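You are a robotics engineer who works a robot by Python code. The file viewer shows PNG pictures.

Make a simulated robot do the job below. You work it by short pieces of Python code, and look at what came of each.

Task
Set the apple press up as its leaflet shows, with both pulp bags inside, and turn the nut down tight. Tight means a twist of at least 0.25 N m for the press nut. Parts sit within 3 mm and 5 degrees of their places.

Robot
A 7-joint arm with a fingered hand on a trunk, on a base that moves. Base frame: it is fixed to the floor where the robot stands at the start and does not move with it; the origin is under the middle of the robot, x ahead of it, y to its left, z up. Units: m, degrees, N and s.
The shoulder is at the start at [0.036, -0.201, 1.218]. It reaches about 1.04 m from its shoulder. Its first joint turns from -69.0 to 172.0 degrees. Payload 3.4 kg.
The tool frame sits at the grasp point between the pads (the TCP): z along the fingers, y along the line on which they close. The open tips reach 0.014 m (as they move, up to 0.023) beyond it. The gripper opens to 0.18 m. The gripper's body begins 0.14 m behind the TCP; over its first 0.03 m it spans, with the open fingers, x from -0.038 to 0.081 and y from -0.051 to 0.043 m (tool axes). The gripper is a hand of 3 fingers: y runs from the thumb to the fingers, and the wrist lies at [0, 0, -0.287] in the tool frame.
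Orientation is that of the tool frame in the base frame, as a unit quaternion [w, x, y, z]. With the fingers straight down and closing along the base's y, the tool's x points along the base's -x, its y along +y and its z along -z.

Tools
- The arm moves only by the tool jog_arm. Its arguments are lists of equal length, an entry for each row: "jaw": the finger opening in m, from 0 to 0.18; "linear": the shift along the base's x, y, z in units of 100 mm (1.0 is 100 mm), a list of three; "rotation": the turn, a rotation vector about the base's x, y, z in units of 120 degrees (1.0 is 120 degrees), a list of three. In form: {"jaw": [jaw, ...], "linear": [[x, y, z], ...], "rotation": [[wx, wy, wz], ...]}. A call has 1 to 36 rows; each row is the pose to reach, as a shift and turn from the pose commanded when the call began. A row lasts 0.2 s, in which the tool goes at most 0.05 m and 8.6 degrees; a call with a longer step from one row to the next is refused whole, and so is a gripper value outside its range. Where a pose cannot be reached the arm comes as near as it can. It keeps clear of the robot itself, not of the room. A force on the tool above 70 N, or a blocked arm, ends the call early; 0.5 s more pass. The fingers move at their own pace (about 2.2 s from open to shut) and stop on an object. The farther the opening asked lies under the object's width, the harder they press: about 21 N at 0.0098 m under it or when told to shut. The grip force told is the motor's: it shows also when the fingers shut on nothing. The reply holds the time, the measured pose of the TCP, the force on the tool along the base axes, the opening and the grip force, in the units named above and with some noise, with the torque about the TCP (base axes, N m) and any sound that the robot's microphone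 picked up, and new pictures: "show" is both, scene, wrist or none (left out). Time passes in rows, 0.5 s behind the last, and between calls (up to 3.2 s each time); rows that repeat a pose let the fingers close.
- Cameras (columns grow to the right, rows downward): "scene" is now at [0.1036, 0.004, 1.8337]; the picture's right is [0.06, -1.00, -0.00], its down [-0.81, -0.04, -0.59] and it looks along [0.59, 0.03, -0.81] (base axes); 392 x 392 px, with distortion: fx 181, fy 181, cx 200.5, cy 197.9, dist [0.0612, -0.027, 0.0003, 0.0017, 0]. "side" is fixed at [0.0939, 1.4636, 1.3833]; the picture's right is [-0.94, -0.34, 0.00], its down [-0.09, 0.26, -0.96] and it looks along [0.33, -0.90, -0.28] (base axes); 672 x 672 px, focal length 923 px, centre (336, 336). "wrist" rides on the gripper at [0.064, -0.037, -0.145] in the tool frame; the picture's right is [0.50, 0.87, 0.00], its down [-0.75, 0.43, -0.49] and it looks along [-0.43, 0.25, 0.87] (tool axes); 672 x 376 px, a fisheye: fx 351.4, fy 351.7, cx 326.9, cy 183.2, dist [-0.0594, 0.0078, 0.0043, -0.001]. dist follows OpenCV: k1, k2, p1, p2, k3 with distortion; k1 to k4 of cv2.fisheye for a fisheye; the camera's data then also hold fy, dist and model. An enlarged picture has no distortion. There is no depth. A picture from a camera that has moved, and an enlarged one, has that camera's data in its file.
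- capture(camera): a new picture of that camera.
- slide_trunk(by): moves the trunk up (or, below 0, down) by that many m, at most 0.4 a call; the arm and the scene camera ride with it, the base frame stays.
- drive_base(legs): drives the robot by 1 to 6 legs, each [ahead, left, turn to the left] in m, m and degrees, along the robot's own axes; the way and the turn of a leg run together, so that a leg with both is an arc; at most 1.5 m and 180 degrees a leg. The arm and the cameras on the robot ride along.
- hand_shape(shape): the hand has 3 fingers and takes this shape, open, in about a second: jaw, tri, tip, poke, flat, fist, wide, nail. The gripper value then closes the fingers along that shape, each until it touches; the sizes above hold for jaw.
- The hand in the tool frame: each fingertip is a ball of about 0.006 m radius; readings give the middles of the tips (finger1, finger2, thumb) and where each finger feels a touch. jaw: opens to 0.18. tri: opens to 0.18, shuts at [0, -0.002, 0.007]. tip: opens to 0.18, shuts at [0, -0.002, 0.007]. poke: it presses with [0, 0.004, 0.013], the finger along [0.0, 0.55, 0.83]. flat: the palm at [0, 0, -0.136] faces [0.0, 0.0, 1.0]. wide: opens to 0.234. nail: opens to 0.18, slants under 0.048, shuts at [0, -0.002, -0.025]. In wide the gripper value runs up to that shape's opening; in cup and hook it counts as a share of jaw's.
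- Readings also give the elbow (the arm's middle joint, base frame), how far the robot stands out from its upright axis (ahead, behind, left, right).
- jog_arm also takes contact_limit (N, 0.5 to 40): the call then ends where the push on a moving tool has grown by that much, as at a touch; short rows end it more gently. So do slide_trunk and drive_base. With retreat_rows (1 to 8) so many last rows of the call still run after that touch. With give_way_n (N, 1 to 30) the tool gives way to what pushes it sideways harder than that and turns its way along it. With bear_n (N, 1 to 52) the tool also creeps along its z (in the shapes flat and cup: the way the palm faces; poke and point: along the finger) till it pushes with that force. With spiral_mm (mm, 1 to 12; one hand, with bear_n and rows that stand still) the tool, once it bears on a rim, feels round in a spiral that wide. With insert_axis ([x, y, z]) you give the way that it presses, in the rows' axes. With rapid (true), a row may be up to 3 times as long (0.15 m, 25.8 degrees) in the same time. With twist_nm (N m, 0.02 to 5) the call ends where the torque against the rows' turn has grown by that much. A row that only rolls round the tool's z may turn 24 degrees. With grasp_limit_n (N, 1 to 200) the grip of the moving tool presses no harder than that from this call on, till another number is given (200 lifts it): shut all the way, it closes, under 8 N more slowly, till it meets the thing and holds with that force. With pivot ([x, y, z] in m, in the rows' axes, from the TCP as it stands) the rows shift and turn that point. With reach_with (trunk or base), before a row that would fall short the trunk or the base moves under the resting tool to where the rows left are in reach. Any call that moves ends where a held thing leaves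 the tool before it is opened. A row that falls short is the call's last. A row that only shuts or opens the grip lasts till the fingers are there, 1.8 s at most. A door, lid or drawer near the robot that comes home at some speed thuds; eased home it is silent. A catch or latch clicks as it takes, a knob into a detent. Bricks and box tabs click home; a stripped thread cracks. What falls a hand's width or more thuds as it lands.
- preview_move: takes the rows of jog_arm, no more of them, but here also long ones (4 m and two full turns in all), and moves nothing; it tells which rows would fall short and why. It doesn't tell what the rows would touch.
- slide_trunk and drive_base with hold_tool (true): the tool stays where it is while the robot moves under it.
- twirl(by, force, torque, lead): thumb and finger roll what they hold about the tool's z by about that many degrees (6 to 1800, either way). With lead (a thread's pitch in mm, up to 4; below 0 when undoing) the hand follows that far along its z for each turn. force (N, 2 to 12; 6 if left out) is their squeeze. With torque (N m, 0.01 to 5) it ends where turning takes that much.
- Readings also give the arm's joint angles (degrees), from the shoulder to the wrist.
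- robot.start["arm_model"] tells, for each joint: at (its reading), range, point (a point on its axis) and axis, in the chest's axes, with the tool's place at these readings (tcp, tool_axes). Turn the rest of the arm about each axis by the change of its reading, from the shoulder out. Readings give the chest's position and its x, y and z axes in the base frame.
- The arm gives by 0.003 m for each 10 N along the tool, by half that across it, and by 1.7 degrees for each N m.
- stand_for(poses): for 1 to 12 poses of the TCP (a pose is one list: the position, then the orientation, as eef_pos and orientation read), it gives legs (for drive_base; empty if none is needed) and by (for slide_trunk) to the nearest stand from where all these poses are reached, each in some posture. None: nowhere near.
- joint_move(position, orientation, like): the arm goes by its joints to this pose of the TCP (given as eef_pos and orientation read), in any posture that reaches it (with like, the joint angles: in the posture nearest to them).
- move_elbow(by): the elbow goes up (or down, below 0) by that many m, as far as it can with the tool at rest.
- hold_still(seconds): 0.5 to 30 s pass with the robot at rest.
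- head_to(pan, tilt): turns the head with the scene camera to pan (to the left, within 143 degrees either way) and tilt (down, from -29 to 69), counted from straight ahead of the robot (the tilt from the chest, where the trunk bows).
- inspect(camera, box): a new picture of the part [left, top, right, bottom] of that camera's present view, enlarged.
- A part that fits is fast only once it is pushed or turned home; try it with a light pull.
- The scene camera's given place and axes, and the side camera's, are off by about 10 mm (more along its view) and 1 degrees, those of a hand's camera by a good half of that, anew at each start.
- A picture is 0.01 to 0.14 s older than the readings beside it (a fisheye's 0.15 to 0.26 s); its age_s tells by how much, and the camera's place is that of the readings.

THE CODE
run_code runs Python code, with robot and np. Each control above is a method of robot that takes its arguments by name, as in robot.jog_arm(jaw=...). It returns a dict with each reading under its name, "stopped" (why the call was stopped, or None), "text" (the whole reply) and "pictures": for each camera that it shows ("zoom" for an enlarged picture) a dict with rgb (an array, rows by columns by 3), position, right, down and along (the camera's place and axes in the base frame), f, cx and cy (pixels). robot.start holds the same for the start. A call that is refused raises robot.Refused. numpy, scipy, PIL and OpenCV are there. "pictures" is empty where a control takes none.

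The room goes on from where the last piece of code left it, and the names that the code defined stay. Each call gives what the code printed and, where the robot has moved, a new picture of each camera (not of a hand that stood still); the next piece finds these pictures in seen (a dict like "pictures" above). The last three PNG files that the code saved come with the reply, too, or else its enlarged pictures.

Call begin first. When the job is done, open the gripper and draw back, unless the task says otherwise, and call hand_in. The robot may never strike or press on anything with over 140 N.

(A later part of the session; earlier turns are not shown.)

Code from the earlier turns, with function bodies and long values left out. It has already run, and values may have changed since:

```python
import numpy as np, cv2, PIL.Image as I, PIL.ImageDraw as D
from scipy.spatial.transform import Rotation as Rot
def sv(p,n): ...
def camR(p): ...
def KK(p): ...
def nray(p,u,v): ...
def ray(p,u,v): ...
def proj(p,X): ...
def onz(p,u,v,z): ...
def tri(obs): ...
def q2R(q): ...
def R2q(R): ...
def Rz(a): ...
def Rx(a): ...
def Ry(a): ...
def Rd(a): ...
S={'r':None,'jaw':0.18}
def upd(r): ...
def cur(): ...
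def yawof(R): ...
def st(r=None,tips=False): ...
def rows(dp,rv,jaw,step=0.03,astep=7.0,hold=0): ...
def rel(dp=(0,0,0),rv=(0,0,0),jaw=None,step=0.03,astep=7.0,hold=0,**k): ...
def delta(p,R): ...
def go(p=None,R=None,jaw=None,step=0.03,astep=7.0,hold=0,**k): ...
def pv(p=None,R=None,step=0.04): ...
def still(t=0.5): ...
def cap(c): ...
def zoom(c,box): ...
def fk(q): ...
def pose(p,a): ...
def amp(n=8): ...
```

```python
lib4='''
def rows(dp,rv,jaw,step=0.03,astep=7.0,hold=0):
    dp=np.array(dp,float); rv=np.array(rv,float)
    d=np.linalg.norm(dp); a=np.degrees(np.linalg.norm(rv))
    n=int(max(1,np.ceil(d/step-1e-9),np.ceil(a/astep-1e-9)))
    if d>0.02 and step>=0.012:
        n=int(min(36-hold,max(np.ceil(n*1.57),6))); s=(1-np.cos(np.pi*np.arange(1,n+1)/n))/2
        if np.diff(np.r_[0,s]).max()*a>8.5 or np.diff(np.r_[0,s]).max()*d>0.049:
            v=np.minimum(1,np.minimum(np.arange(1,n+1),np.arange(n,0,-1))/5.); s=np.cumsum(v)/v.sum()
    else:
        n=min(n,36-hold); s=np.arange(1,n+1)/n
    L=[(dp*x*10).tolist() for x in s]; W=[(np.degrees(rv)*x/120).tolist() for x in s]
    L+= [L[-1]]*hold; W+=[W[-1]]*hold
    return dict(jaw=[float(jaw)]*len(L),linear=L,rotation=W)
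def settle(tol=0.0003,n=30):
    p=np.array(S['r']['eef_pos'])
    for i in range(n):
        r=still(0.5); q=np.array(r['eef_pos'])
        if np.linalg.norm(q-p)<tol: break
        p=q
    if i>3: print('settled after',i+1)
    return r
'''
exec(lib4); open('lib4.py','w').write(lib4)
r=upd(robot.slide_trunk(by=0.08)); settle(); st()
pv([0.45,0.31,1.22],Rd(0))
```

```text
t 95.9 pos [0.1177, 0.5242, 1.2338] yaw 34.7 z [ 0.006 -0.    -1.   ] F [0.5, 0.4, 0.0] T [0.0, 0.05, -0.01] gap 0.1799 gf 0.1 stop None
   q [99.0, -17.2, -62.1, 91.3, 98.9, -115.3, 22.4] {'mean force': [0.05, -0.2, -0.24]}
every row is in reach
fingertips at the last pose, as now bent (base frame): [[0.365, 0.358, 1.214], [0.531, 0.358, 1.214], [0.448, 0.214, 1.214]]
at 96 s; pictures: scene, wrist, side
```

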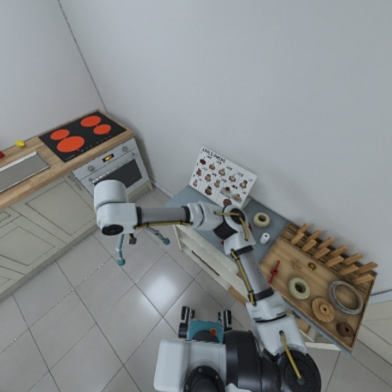

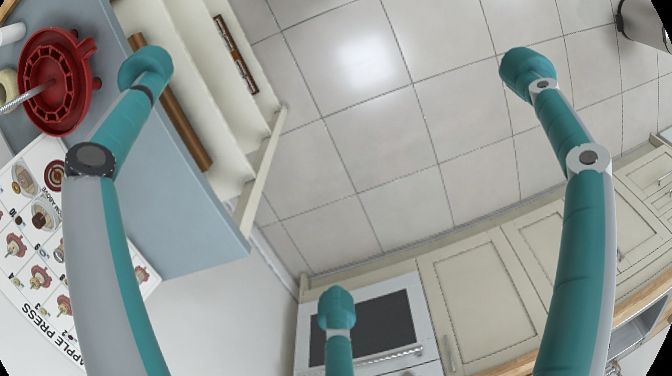

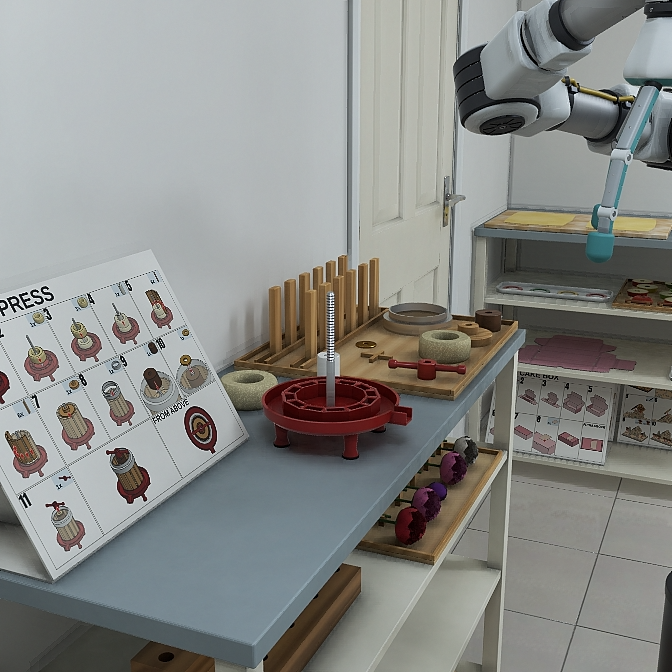

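```python
go([0.45,0.31,1.22],Rd(0),step=0.025); settle(); st(); print(S['r']['elbow'],S['r']['chest position'])
V=[]
def snap(boxes=()):
    r=S['r']; d=dict(p=np.array(r['eef_pos']),R=q2R(r['orientation']),w=cap('wrist'),z=[zoom('wrist',b) for b in boxes]); V.append(d); return d
def boxat(p,X,half):
    u,v=proj(p,X)[0]; W,H=p['rgb'].shape[1],p['rgb'].shape[0]
    u=np.clip(u,half,W-half); v=np.clip(v,half,H-half); return [u-half,v-half,u+half,v+half]
w=cap('wrist'); d=snap([boxat(w,[0.524,0.313,0.95],70),boxat(w,[0.68,0.55,0.98],110)])
sv(d['z'][0],'a.png'); sv(d['z'][1],'b.png')
```

```text
t 103.4 pos [0.4483, 0.3107, 1.222] yaw 0.2 z [-0.004 -0.004 -1.   ] F [-0.5, -0.5, 1.1] T [-0.01, 0.04, -0.04] gap 0.1799 gf 0.0 stop None
   q [112.2, 36.0, -82.7, 109.6, 113.6, -102.6, 21.7] {'mean force': [-0.28, -0.12, 0.19]}
[0.4812, -0.0415, 1.4211] [-0.0083, 0.1024, 1.2979]
at 103 s; pictures: scene, wrist, side, a.png, b.png
```

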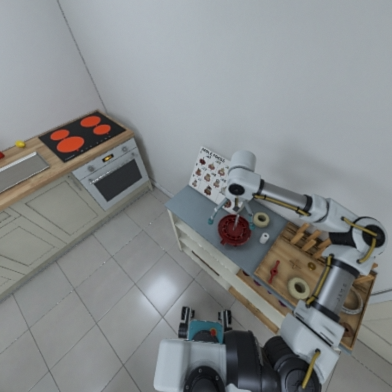

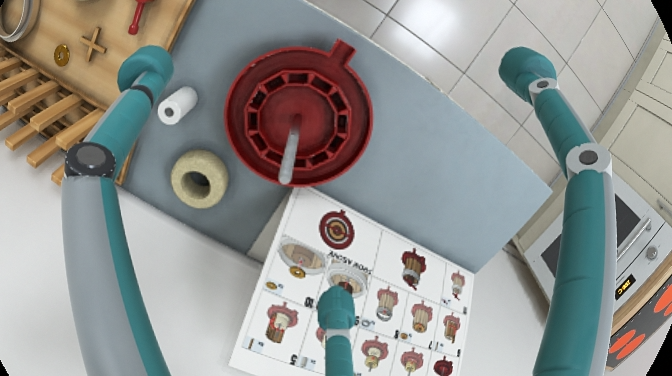

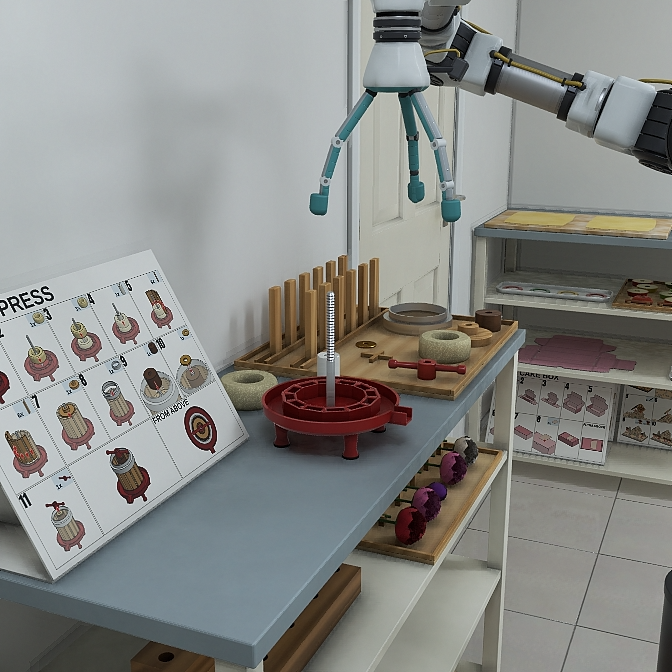

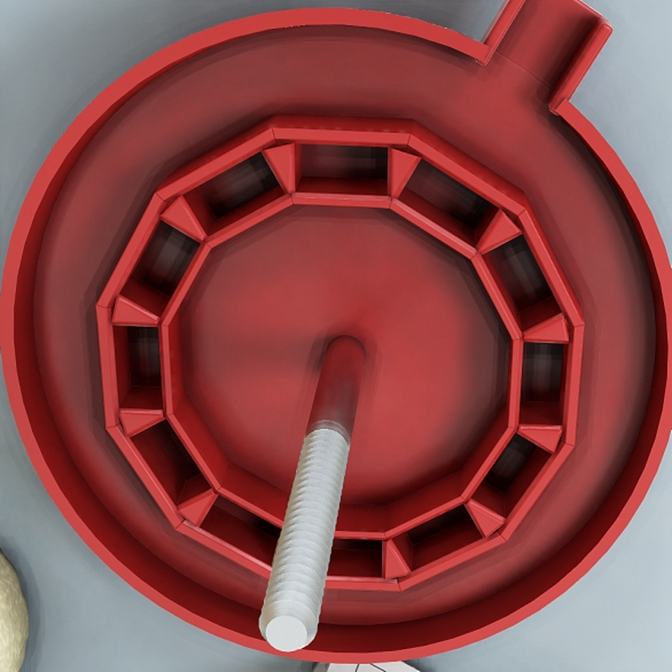

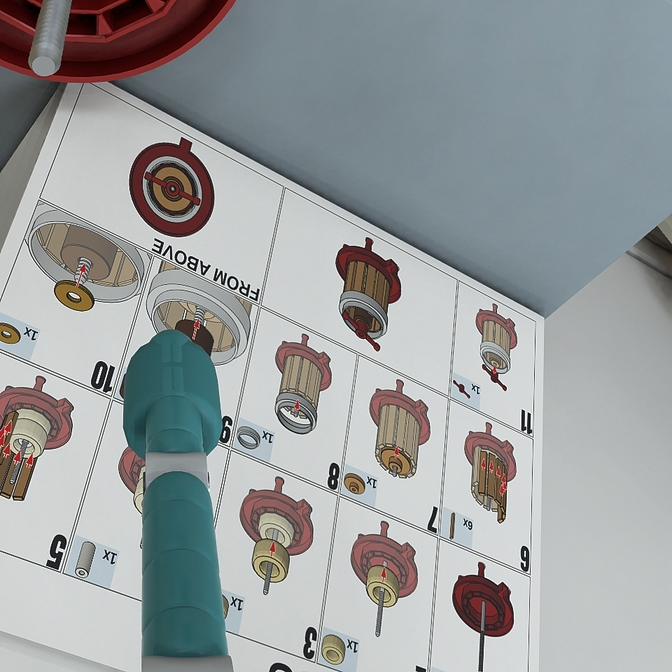

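```python
PC=np.array([0.524,0.313,0.95]); LC=np.array([0.68,0.55,0.98])
def view(p,R):
    go(p,R,step=0.025,astep=6); settle(); w=cap('wrist')
    d=snap([boxat(w,PC,80),boxat(w,LC,110)]); print(d['p'],S['r']['joint angles'],S['r']['stopped']); return d
for p,R in [([0.52,0.42,1.20],Rd(0)),([0.54,0.36,1.20],Rd(50)),([0.55,0.36,1.20],Rd(100)),([0.56,0.40,1.20],Rd(150)),([0.50,0.36,1.20],Rd(70))]:
    view(p,R)
sv(np.vstack([np.hstack([V[i]['w']['rgb'],V[i+1]['w']['rgb']]) for i in (1,3)]),'a.png')
```

```text
[0.5205 0.4181 1.1984] [107.5, 21.0, -85.9, 83.1, 104.2, -101.7, 9.0] None
[0.539  0.3612 1.2013] [107.8, 29.5, -85.8, 90.3, 105.3, -102.0, -42.4] None
[0.5511 0.3606 1.1984] [107.0, 29.4, -85.4, 88.9, 104.0, -102.7, -93.9] None
[0.5585 0.3997 1.2003] [105.5, 22.8, -83.1, 79.4, 101.3, -104.4, -146.7] None
[0.5011 0.3595 1.2008] [110.4, 29.9, -87.4, 96.6, 108.4, -100.4, -56.8] None
at 123 s; pictures: scene, wrist, side, a.png
```

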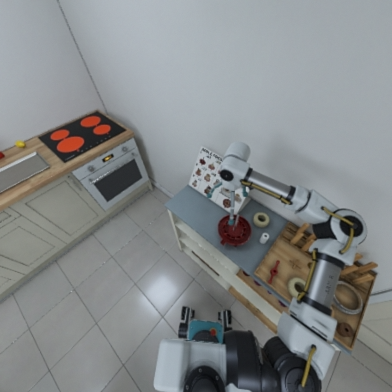

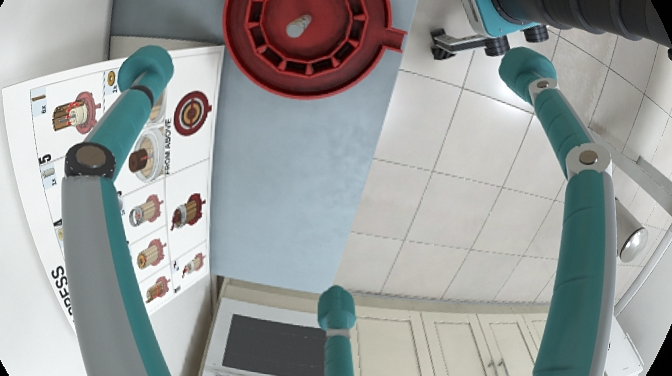

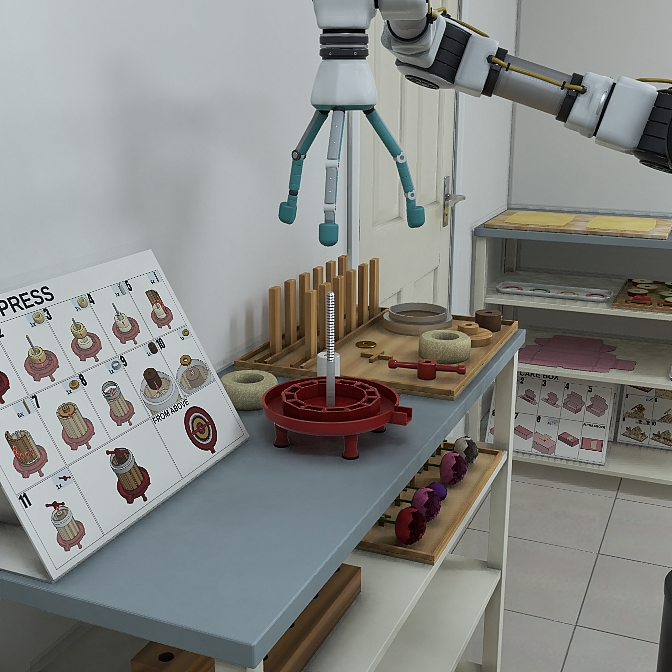

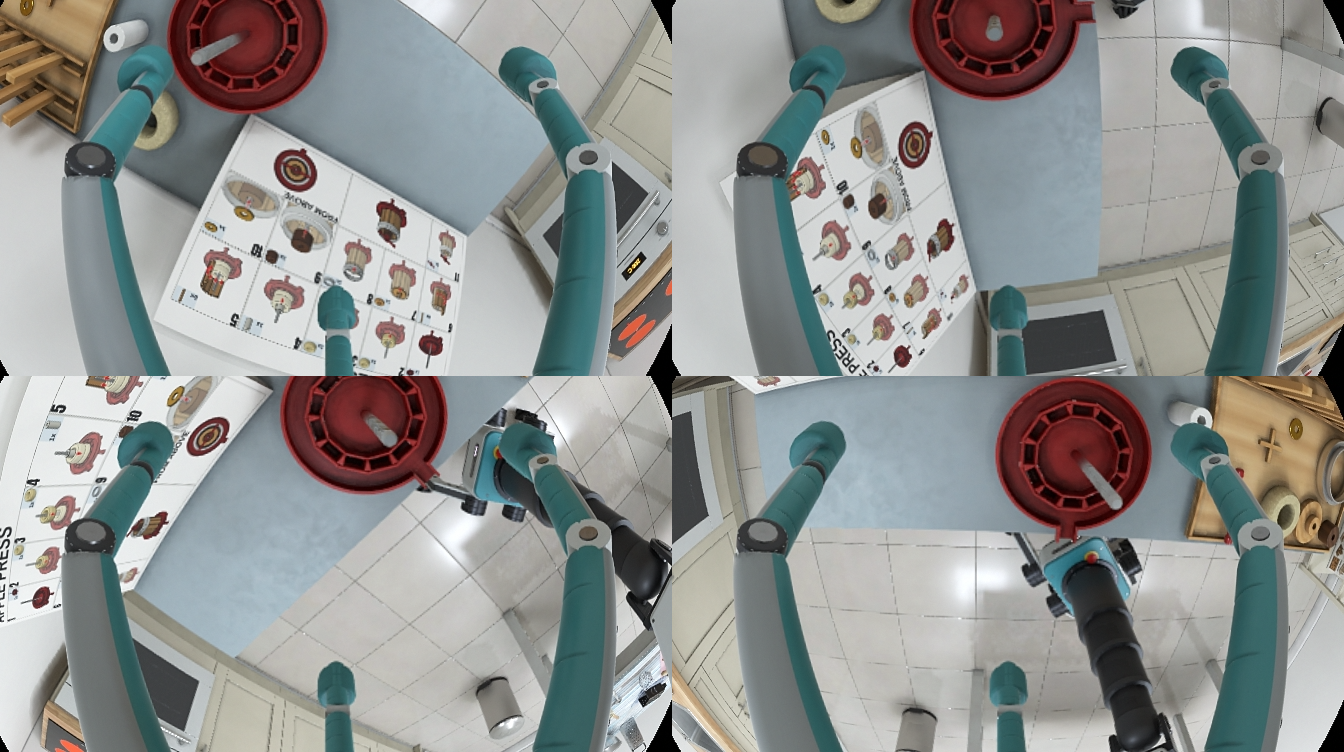

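```python
for p,R in [([0.48,0.36,1.20],Ry(15)@Rd(0)),([0.50,0.40,1.20],Rx(15)@Rd(0)),([0.50,0.42,1.20],Rd(-50)),([0.50,0.45,1.20],Rd(-100)),([0.52,0.42,1.20],Rx(-15)@Rd(-40)),([0.50,0.36,1.20],Ry(-12)@Rd(0)),([0.47,0.28,1.16],Rd(0))]:
    view(p,R)
sv(np.vstack([np.hstack([V[i]['w']['rgb'],V[i+1]['w']['rgb']]) for i in (6,8,10)]),'a.png')
```

```text
[0.479  0.3601 1.1987] [112.9, 28.9, -93.0, 86.8, 124.2, -97.7, 5.7] None
[0.502  0.4003 1.2018] [115.9, 35.0, -95.4, 103.2, 108.3, -79.7, 13.2] None
[0.498  0.4209 1.1988] [119.4, 19.6, -102.4, 85.6, 116.6, -90.2, 57.6] None
[0.5008 0.4487 1.1996] [121.9, 13.4, -108.3, 77.8, 121.9, -87.4, 103.0] None
[0.5189 0.4209 1.1998] [115.3, 6.9, -102.9, 64.3, 115.7, -106.8, 39.6] None
[0.502  0.3596 1.2005] [119.9, 29.1, -99.4, 106.1, 104.1, -92.5, 19.3] None
[0.4682 0.2793 1.1599] [117.4, 42.1, -98.1, 116.2, 111.9, -90.4, 17.3] None
at 147 s; pictures: scene, wrist, side, a.png
```

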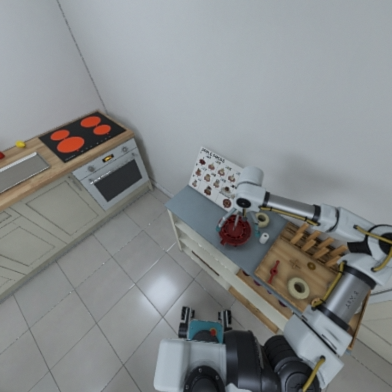

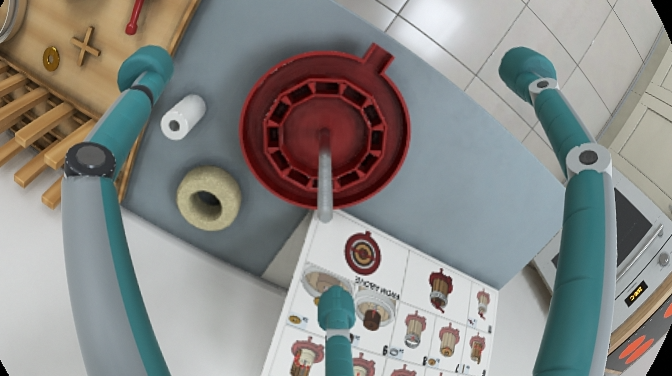

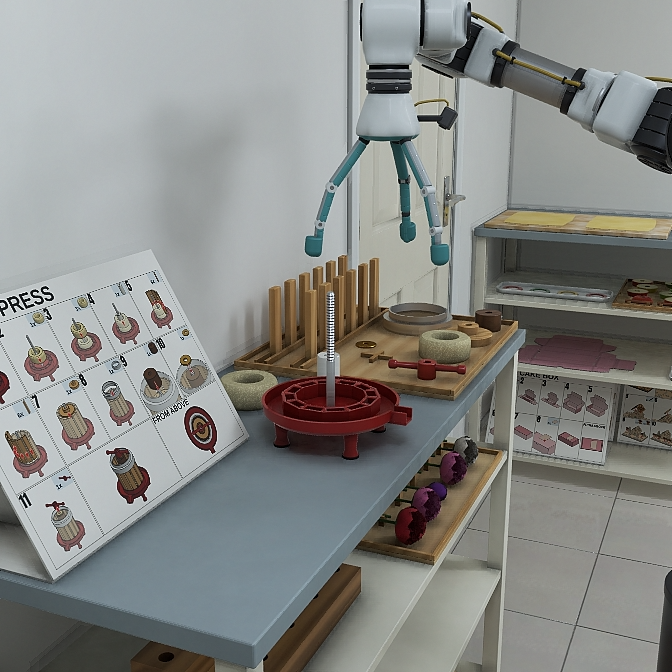

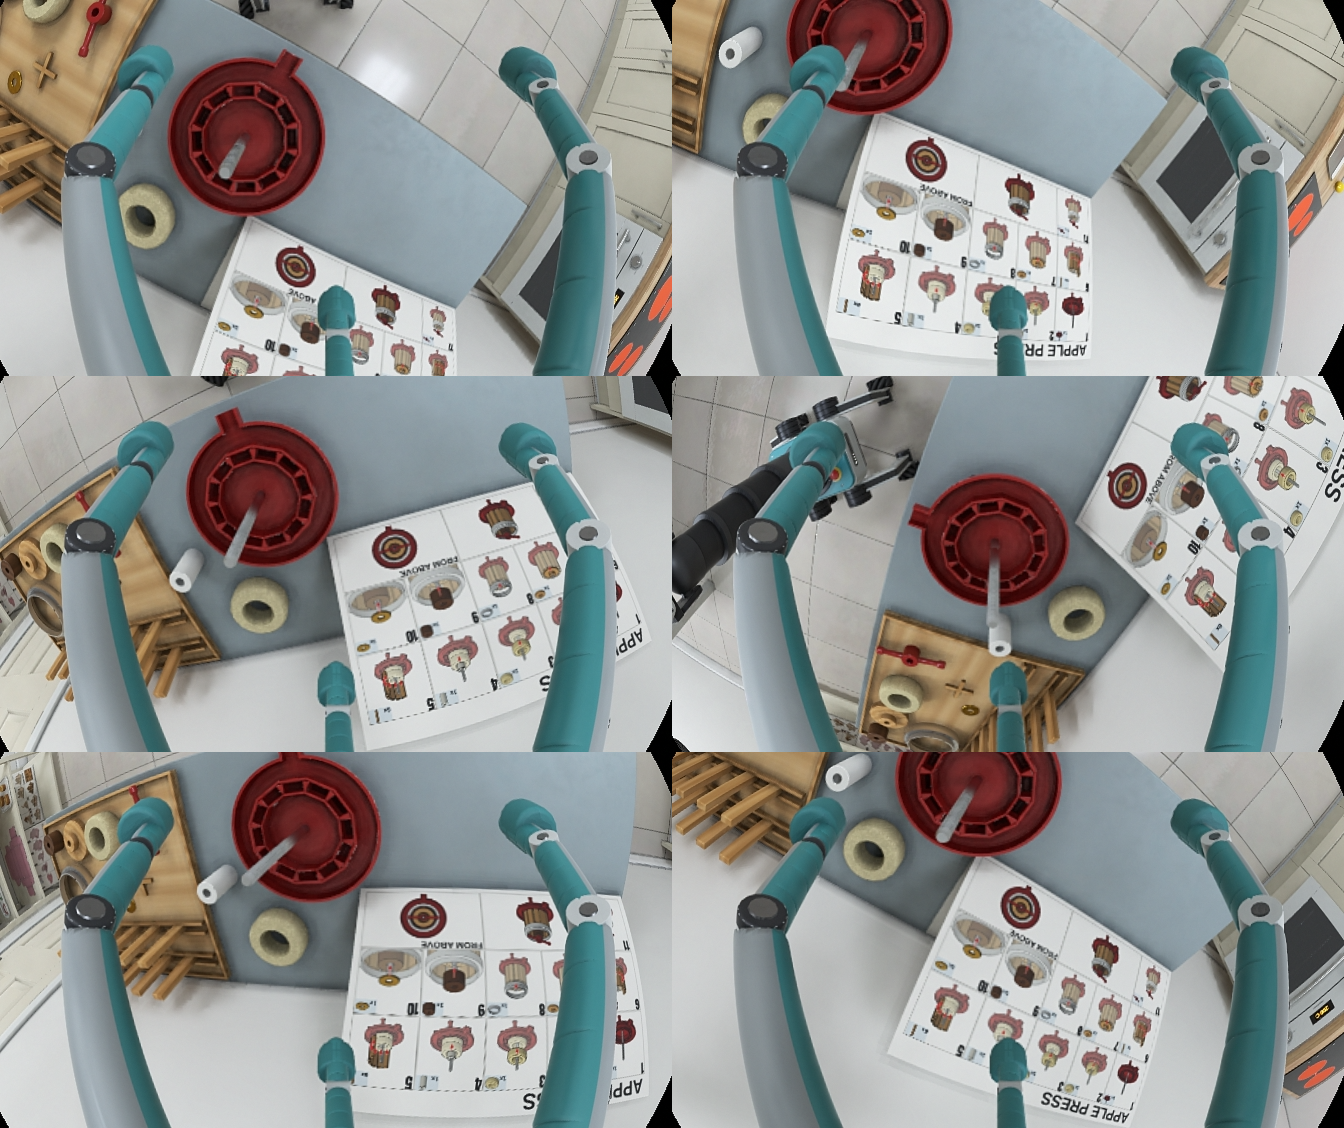

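```python
from scipy.optimize import least_squares
sift=cv2.SIFT_create(contrastThreshold=0.02)
def feats(p):
    g=cv2.cvtColor(p['rgb'],cv2.COLOR_RGB2GRAY); k,d=sift.detectAndCompute(g,None)
    return np.array([x.pt for x in k]),d
def nrays(p,uv):
    d=np.c_[(uv[:,0]-p['cx'])/p['f'],(uv[:,1]-p['cy'])/p['f'],np.ones(len(uv))]; return d/np.linalg.norm(d,axis=1)[:,None]
ims=[v['z'][1] for v in V]; F=[feats(p) for p in ims]
bf=cv2.BFMatcher()
def mid(o1,d1,o2,d2):
    b=o2-o1; c=(d1*d2).sum(1); e=(b*d1).sum(1); f=(b*d2).sum(1)
    t1=(e-c*f)/(1-c*c); t2=(c*e-f)/(1-c*c); n=np.cross(d1,d2); n/=np.linalg.norm(n,axis=1)[:,None]
    return (o1+d1*t1[:,None]+o2+d2*t2[:,None])/2,(b*n).sum(1),t1,t2
PTS=[]
for i in range(len(ims)):
  for j in range(i):
    m=[a for a,b in bf.knnMatch(F[i][1],F[j][1],k=2) if a.distance<0.7*b.distance]
    if len(m)<10: continue
    u1=F[i][0][[a.queryIdx for a in m]];u2=F[j][0][[a.trainIdx for a in m]]
    H,inl=cv2.findHomography(u1,u2,cv2.RANSAC,2.0)
    if inl is None or inl.sum()<15: continue
    inl=inl[:,0]>0;u1=u1[inl];u2=u2[inl]
    X,dd,t1,t2=mid(np.tile(ims[i]['position'],(len(u1),1)),nrays(ims[i],u1)@camR(ims[i]).T,np.tile(ims[j]['position'],(len(u1),1)),nrays(ims[j],u2)@camR(ims[j]).T)
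    ok=(np.abs(dd)<0.015)&(t1>0.22)&(t1<0.7)&(X[:,0]>0.5)&(X[:,0]<0.85)&(X[:,2]>0.85)
    if ok.sum()>12: PTS.append((i,j,u1[ok],u2[ok],X[ok])); 
print([(a[0],a[1],len(a[2])) for a in PTS])
allX=np.vstack([a[4] for a in PTS]); c0=np.median(allX,0); u,s_,vt=np.linalg.svd(allX-c0,full_matrices=False); print(c0,vt[2],s_/np.sqrt(len(allX)))
n0=vt[2]*np.sign(vt[2][2])
def camfix(p,x):
    R=camR(p); return np.array(p['position'])+R@x[3:6], R@Rot.from_rotvec(x[:3]).as_matrix()
def res(x):
    n=Rot.from_rotvec([x[6],x[7],0]).apply(n0); out=[]
    for i,j,u1,u2,_ in PTS:
        Q=[]
        for k,u in ((i,u1),(j,u2)):
            o,R=camfix(ims[k],x); d=nrays(ims[k],u)@R.T; t=((c0-o)@n+x[8])/(d@n); Q.append(o+d*t[:,None])
        out.append(((Q[0]-Q[1])*1000/np.sqrt(len(u1)/30+1)).ravel())
    return np.concatenate(out)
print(np.std(res(np.zeros(9))))
sol=least_squares(res,np.zeros(9),loss='soft_l1',f_scale=0.3,x_scale=0.01); XW=sol.x.copy()
print(np.degrees(XW[:3]),XW[3:6]*1000,XW[6:],np.std(sol.fun))
J=sol.jac; print('sd',np.sqrt(np.diag(np.linalg.inv(J.T@J)))*np.std(sol.fun)*1000)
```

```text
[(1, 0, 229), (2, 0, 254), (2, 1, 216), (3, 0, 94), (3, 1, 63), (3, 2, 181), (4, 1, 16), (4, 2, 21), (4, 3, 19), (5, 0, 121), (5, 1, 98), (5, 2, 176), (5, 3, 103), (5, 4, 19), (6, 0, 133), (6, 1, 186), (6, 2, 177), (6, 3, 69), (6, 4, 21), (6, 5, 111), (7, 0, 257), (7, 1, 377), (7, 2, 254), (7, 3, 96), (7, 4, 19), (7, 5, 165), (7, 6, 226), (8, 0, 149), (8, 1, 219), (8, 2, 153), (8, 3, 78), (8, 4, 17), (8, 5, 99), (8, 6, 126), (8, 7, 203), (9, 0, 94), (9, 1, 108), (9, 2, 107), (9, 3, 67), (9, 4, 15), (9, 5, 63), (9, 6, 93), (9, 7, 86), (9, 8, 190), (10, 0, 89), (10, 1, 169), (10, 2, 98), (10, 3, 34), (10, 5, 61), (10, 6, 75), (10, 7, 157), (10, 8, 237), (10, 9, 162), (11, 0, 261), (11,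 1, 286), (11, 2, 183), (11, 3, 45), (11, 5, 113), (11, 6, 169), (11, 7, 330), (11, 8, 169), (11, 9, 89), (11, 10, 150), (12, 0, 239), (12, 1, 150), (12, 2, 212), (12, 3, 66), (12, 4, 16), (12, 5, 149), (12, 6, 136), (12, 7, 220), (12, 8, 76), (12, 9, 56), (12, 10, 60), (12, 11, 172)]
[0.7093 0.5098 0.9812] [ 0.8805 -0.0361 -0.4726] [0.1052 0.0617 0.0139]
1.3227816276891844
[-0.5171  0.201   0.1612] [-6.2222 -1.122   1.5713] [-0.0025  0.0264  0.0036] 0.3309687116074527
sd [0.1168 0.1338 0.096  0.0588 0.0625 0.0566 0.6993 0.4775 0.0687]
at 147 s; pictures: none, as the robot has not moved
```

```python
lib5='''
XC={'wrist':np.zeros(6),'side':np.zeros(6),'scene':np.zeros(6)}
def fixed(p,c):
    if p.get('fx_'): return p
    x=XC[c]; R=camR(p); q=dict(p); q['raw']=(np.array(p['position']),R); q['position']=np.array(p['position'])+R@x[3:6]; R=R@Rot.from_rotvec(x[:3]).as_matrix()
    q['right'],q['down'],q['along']=R.T; q['fx_']=True; return q
def cap(c): return fixed(robot.capture(camera=c)['pictures'][c],c)
def zoom(c,box): return fixed(robot.inspect(camera=c,box=[int(round(b)) for b in box])['pictures']['zoom'],c)
def ortho(p,c,half,N=672,yaw=0):
    # top view on plane z=c[2]; up = +x, left = +y (turned by yaw)
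    g=(np.arange(N)-(N-1)/2)*2*half/N; U,W=np.meshgrid(g,g)
    X=np.stack([-W,-U,0*U],-1).reshape(-1,3)@Rz(yaw).T+np.array(c)
    uv=proj(p,X).astype(np.float32).reshape(N,N,2)
    return cv2.remap(p['rgb'],uv[...,0],uv[...,1],cv2.INTER_CUBIC)
def o2w(u,v,c,half,N=672,yaw=0):
    s=2*half/N; return np.array(c)+Rz(yaw)@np.array([-(v-(N-1)/2)*s,-(u-(N-1)/2)*s,0])
def w2o(X,c,half,N=672,yaw=0):
    s=2*half/N; d=(np.atleast_2d(X)-np.array(c))@Rz(yaw); return np.c_[(N-1)/2-d[:,1]/s,(N-1)/2-d[:,0]/s]
def circ(c,r,n=72):
    a=np.linspace(0,2*np.pi,n+1); return np.array(c)+np.c_[r*np.cos(a),r*np.sin(a),0*a]
def draw(p,curves,col=(0,255,0),img=None):
    im=(p['rgb'] if img is None else img).copy()
    for X in curves:
        uv=proj(p,X)
        if len(uv)==1: cv2.drawMarker(im,tuple(int(round(t)) for t in uv[0]),col,cv2.MARKER_CROSS,9,1)
        else: cv2.polylines(im,[np.round(uv*16).astype(np.int32)],False,col,1,cv2.LINE_AA,4)
    return im
'''
exec(lib5); open('lib5.py','w').write(lib5); XC['wrist']=XW[:6].copy(); print(repr(XW[:6]))
for v in V:
    v['w']=fixed(v['w'],'wrist'); v['z']=[fixed(z,'wrist') for z in v['z']]
idx=[0,3,4,6,8,9,12]
def hp(im):
    g=im.astype(np.float32).mean(2); return cv2.GaussianBlur(g,(0,0),1)-cv2.GaussianBlur(g,(0,0),4)
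yy,xx=np.mgrid[:400,:400]; rr=np.hypot(xx-199.5,yy-199.5)*0.16/400; mask=(rr>0.04)&(rr<0.068)
for z in np.arange(0.930,0.960,0.002):
    O=[hp(ortho(V[i]['z'][0],[0.524,0.313,z],0.08,400))[mask] for i in idx]
    Cc=np.corrcoef(O); print('%.3f %.3f'%(z,(Cc.sum()-len(idx))/(len(idx)*(len(idx)-1))),end=' | ')
sv(np.vstack([np.hstack([V[i]['z'][0]['rgb'] for i in ii]) for ii in ((3,4),(8,12))]),'a.png')
```

```text
array([-0.009 ,  0.0035,  0.0028, -0.0062, -0.0011,  0.0016])
0.930 0.003 | 0.932 0.009 | 0.934 0.023 | 0.936 0.062 | 0.938 0.168 | 0.940 0.345 | 0.942 0.470 | 0.944 0.420 | 0.946 0.233 | 0.948 0.080 | 0.950 0.027 | 0.952 0.022 | 0.954 0.022 | 0.956 0.018 | 0.958 0.013 |
at 147 s; pictures: a.png
```

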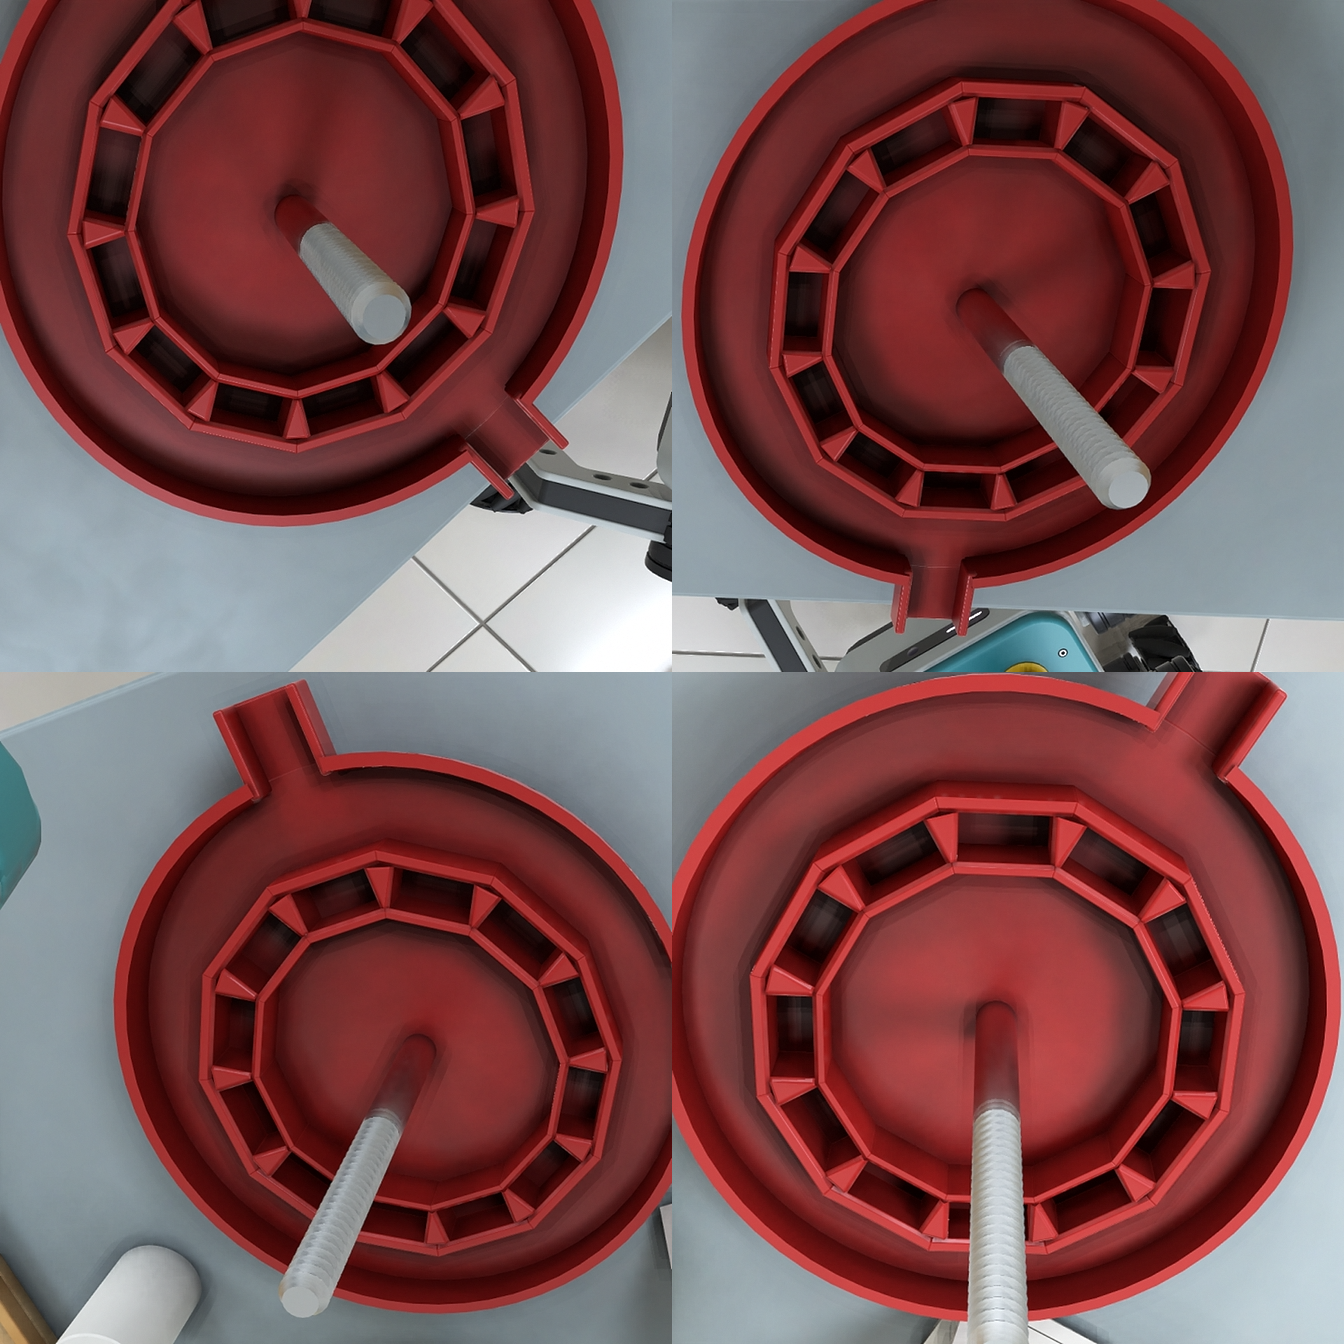

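```python
print('top',tri([(V[3]['z'][0],383,317),(V[4]['z'][0],1127-672,488),(V[8]['z'][0],302,1302-672),(V[0]['z'][0],287,634)]))
c=[0.524,0.313,0.9425]
O=np.array([ortho(V[i]['z'][0],c,0.08,1000) for i in idx]); M=np.median(O,0).astype(np.uint8)
M2=np.clip(M[...,0].astype(float)*1.5,0,255).astype(np.uint8)
sv(M2,'a.png')
```

```text
top (array([0.5382, 0.3118, 1.0933]), array([0.001 , 0.0006, 0.0005, 0.0003]))
at 147 s; pictures: a.png
```

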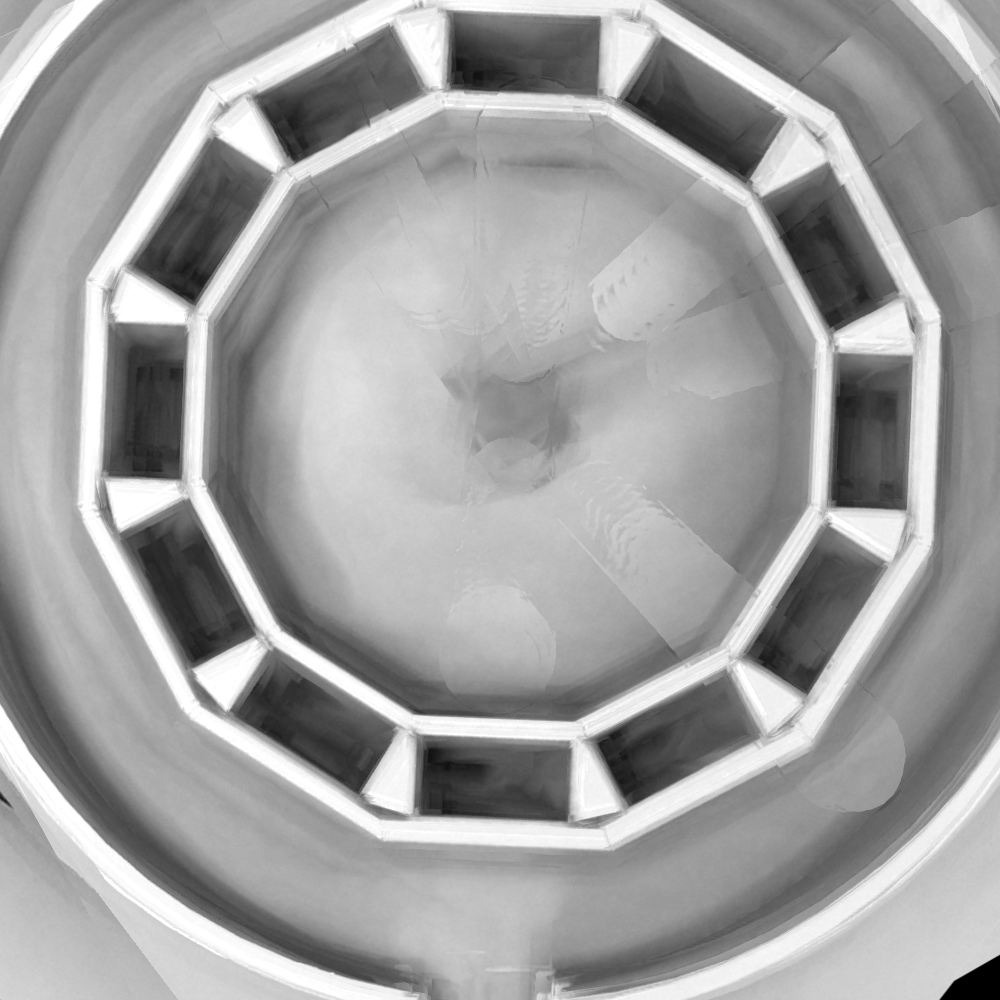

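```python
PC=np.array([0.5376,0.3114,0.9425]); RP=0.0581; PY=-2.4
def view2(p,R,targets):
    go(p,R,step=0.025,astep=6); settle(); w=cap('wrist')
    d=snap([boxat(w,X,h) for X,h in targets]); print(len(V)-1,d['p'],S['r']['joint angles'],S['r']['elbow'],S['r']['stopped']); return d
B1=[0.70,0.205,0.91]; SL=[0.60,0.155,0.92]
a=view2([0.55,0.12,1.16],Rd(0),[(B1,60),(SL,60),([0.73,-0.05,1.0],110)])
b=view2([0.55,-0.10,1.18],Rd(-30),[([0.73,-0.05,1.0],110),([0.73,-0.25,1.0],110),([0.6,-0.15,0.9],110)])
c_=view2([0.42,-0.20,1.16],Rd(-30),[([0.46,-0.08,0.9],90),([0.48,-0.28,0.9],90),([0.6,-0.25,0.9],90)])
sv(np.vstack([a['w']['rgb'],b['w']['rgb'],c_['w']['rgb']]),'a.png')
sv(np.hstack([z['rgb'] for z in b['z']]),'b.png'); sv(np.hstack([z['rgb'] for z in c_['z']]),'c.png')
```

```text
13 [0.5504 0.1207 1.1598] [120.2, 64.2, -99.9, 119.4, 109.2, -98.3, 0.0] [0.4468, -0.2258, 1.389] None
14 [ 0.5506 -0.1008  1.1799] [125.1, 92.4, -93.6, 124.8, 106.6, -115.8, 10.6] [0.346, -0.3596, 1.3092] None
15 [ 0.4209 -0.1992  1.1614] [103.5, 119.4, -70.0, 143.5, 112.2, -113.6, 2.0] [0.1812, -0.4337, 1.3001] None
at 159 s; pictures: scene, wrist, side, a.png
```

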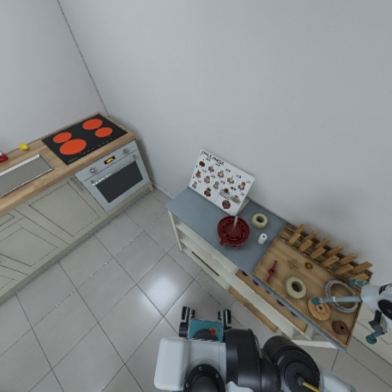

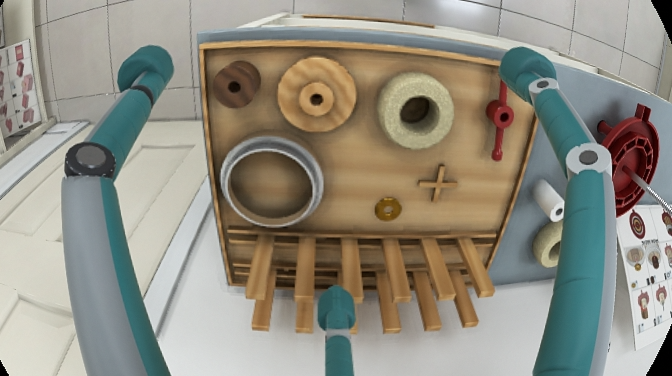

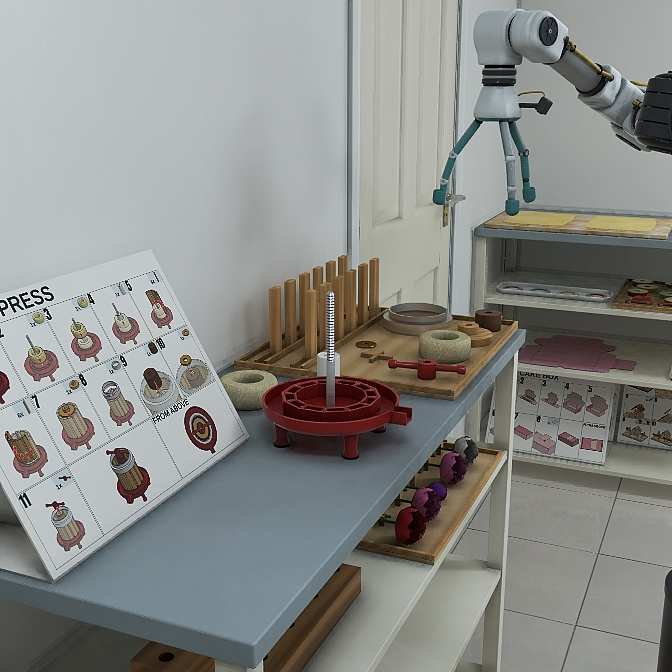

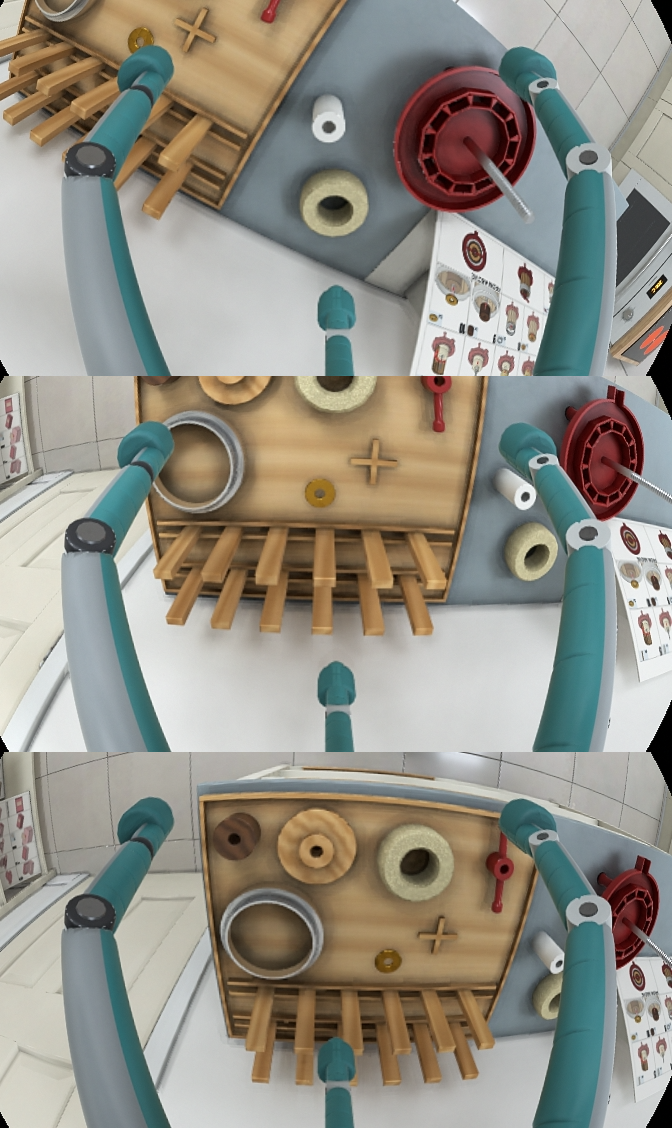

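View /workdir/runs/start0/b.png

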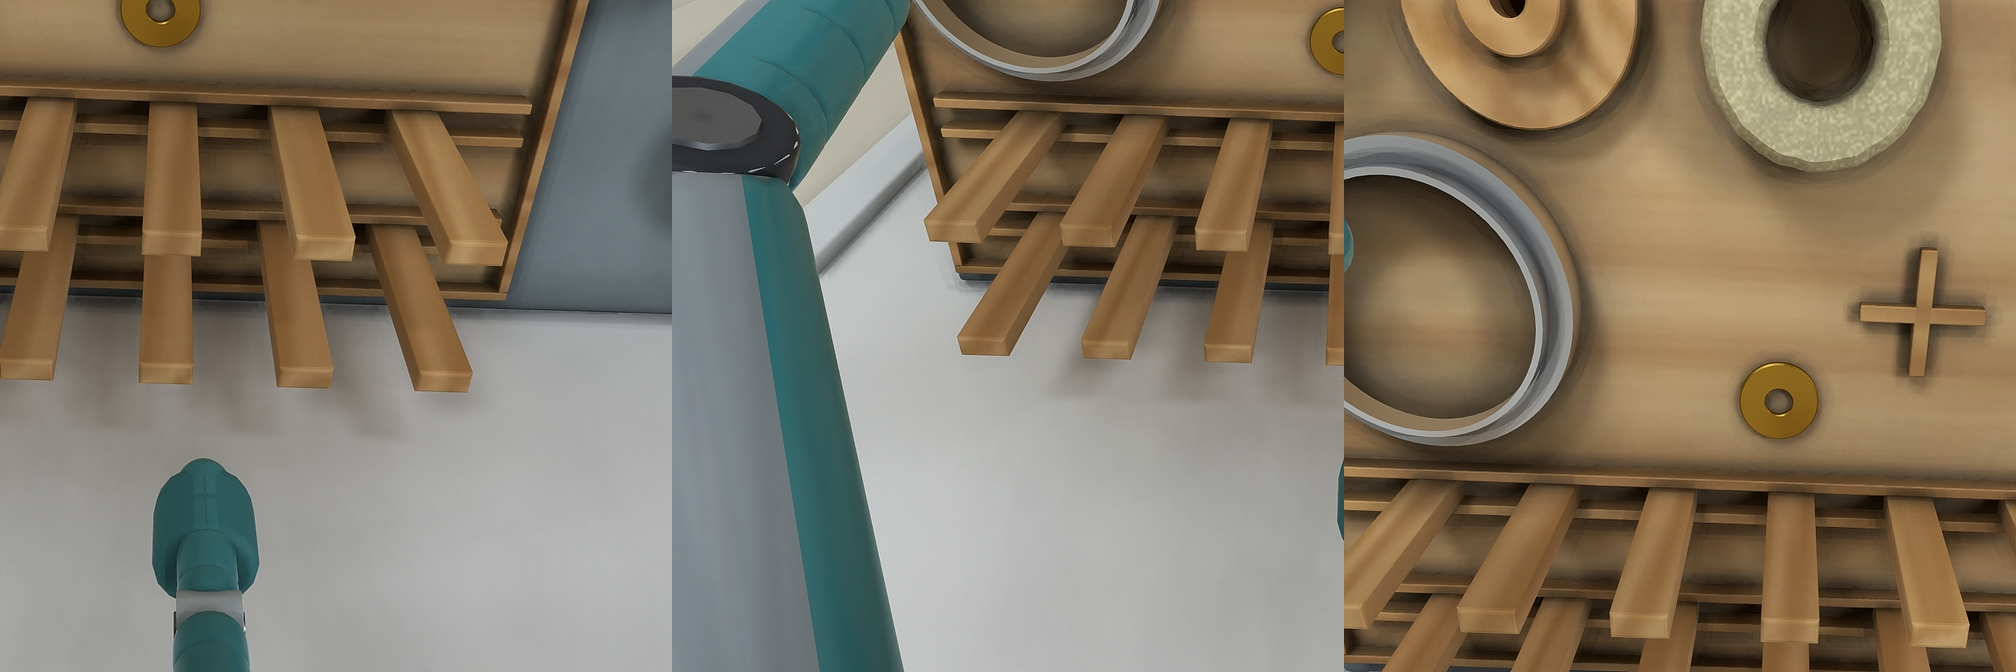

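View /workdir/runs/start0/c.png

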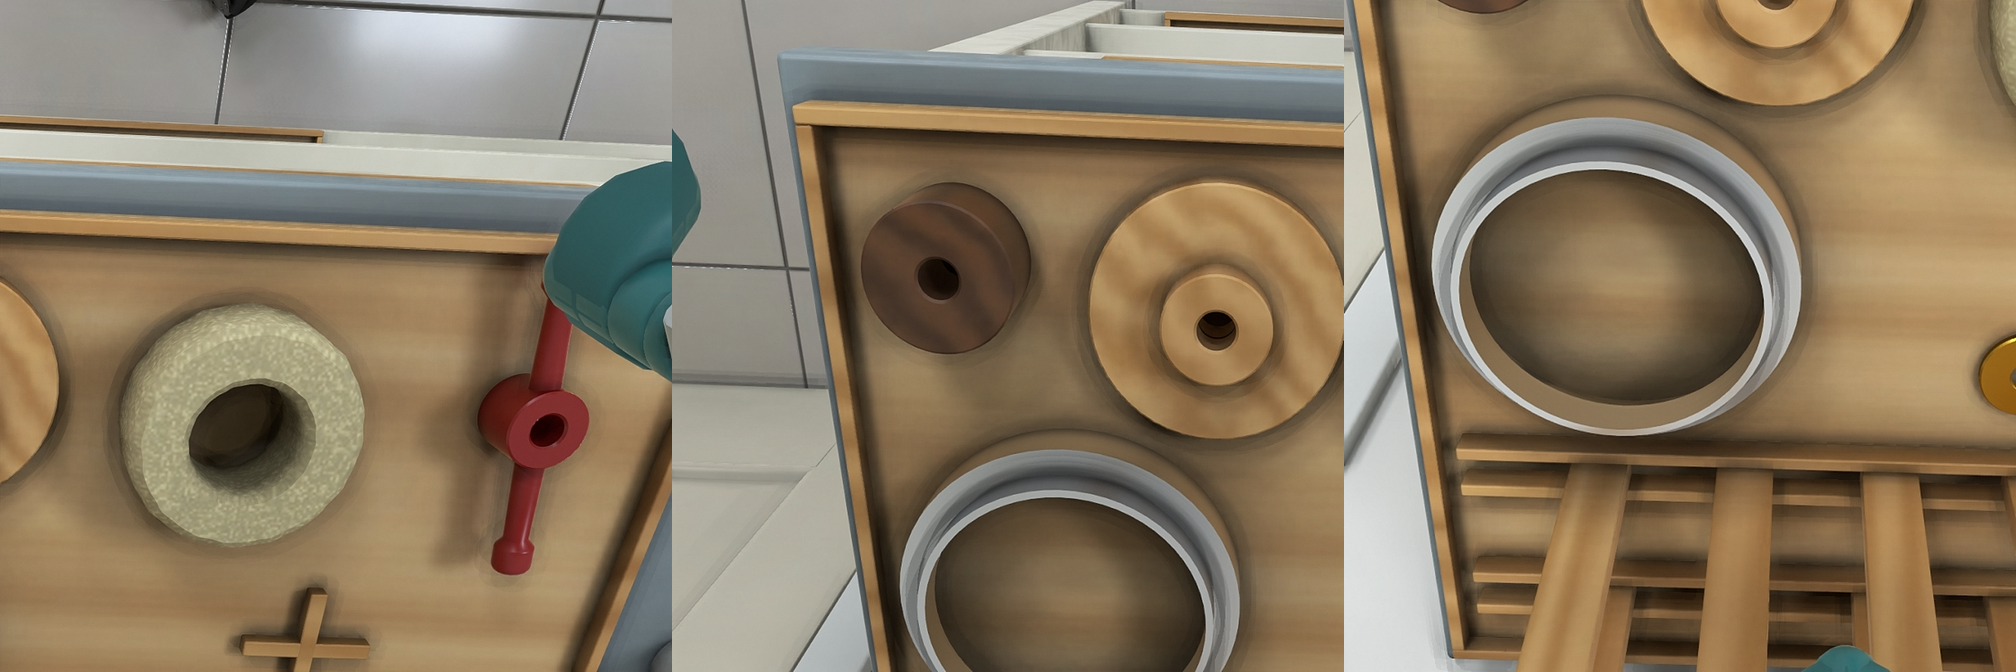

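```python
sv(np.hstack([a['z'][0]['rgb'],a['z'][1]['rgb']]),'a.png'); sv(a['z'][2],'b.png')
zs1=zoom('side',[215,245,395,425]); zs2=zoom('side',[350,260,530,440]); sv(np.hstack([zs1['rgb'],zs2['rgb']]),'c.png')
```

```text
at 159 s; pictures: a.png, b.png, c.png
```

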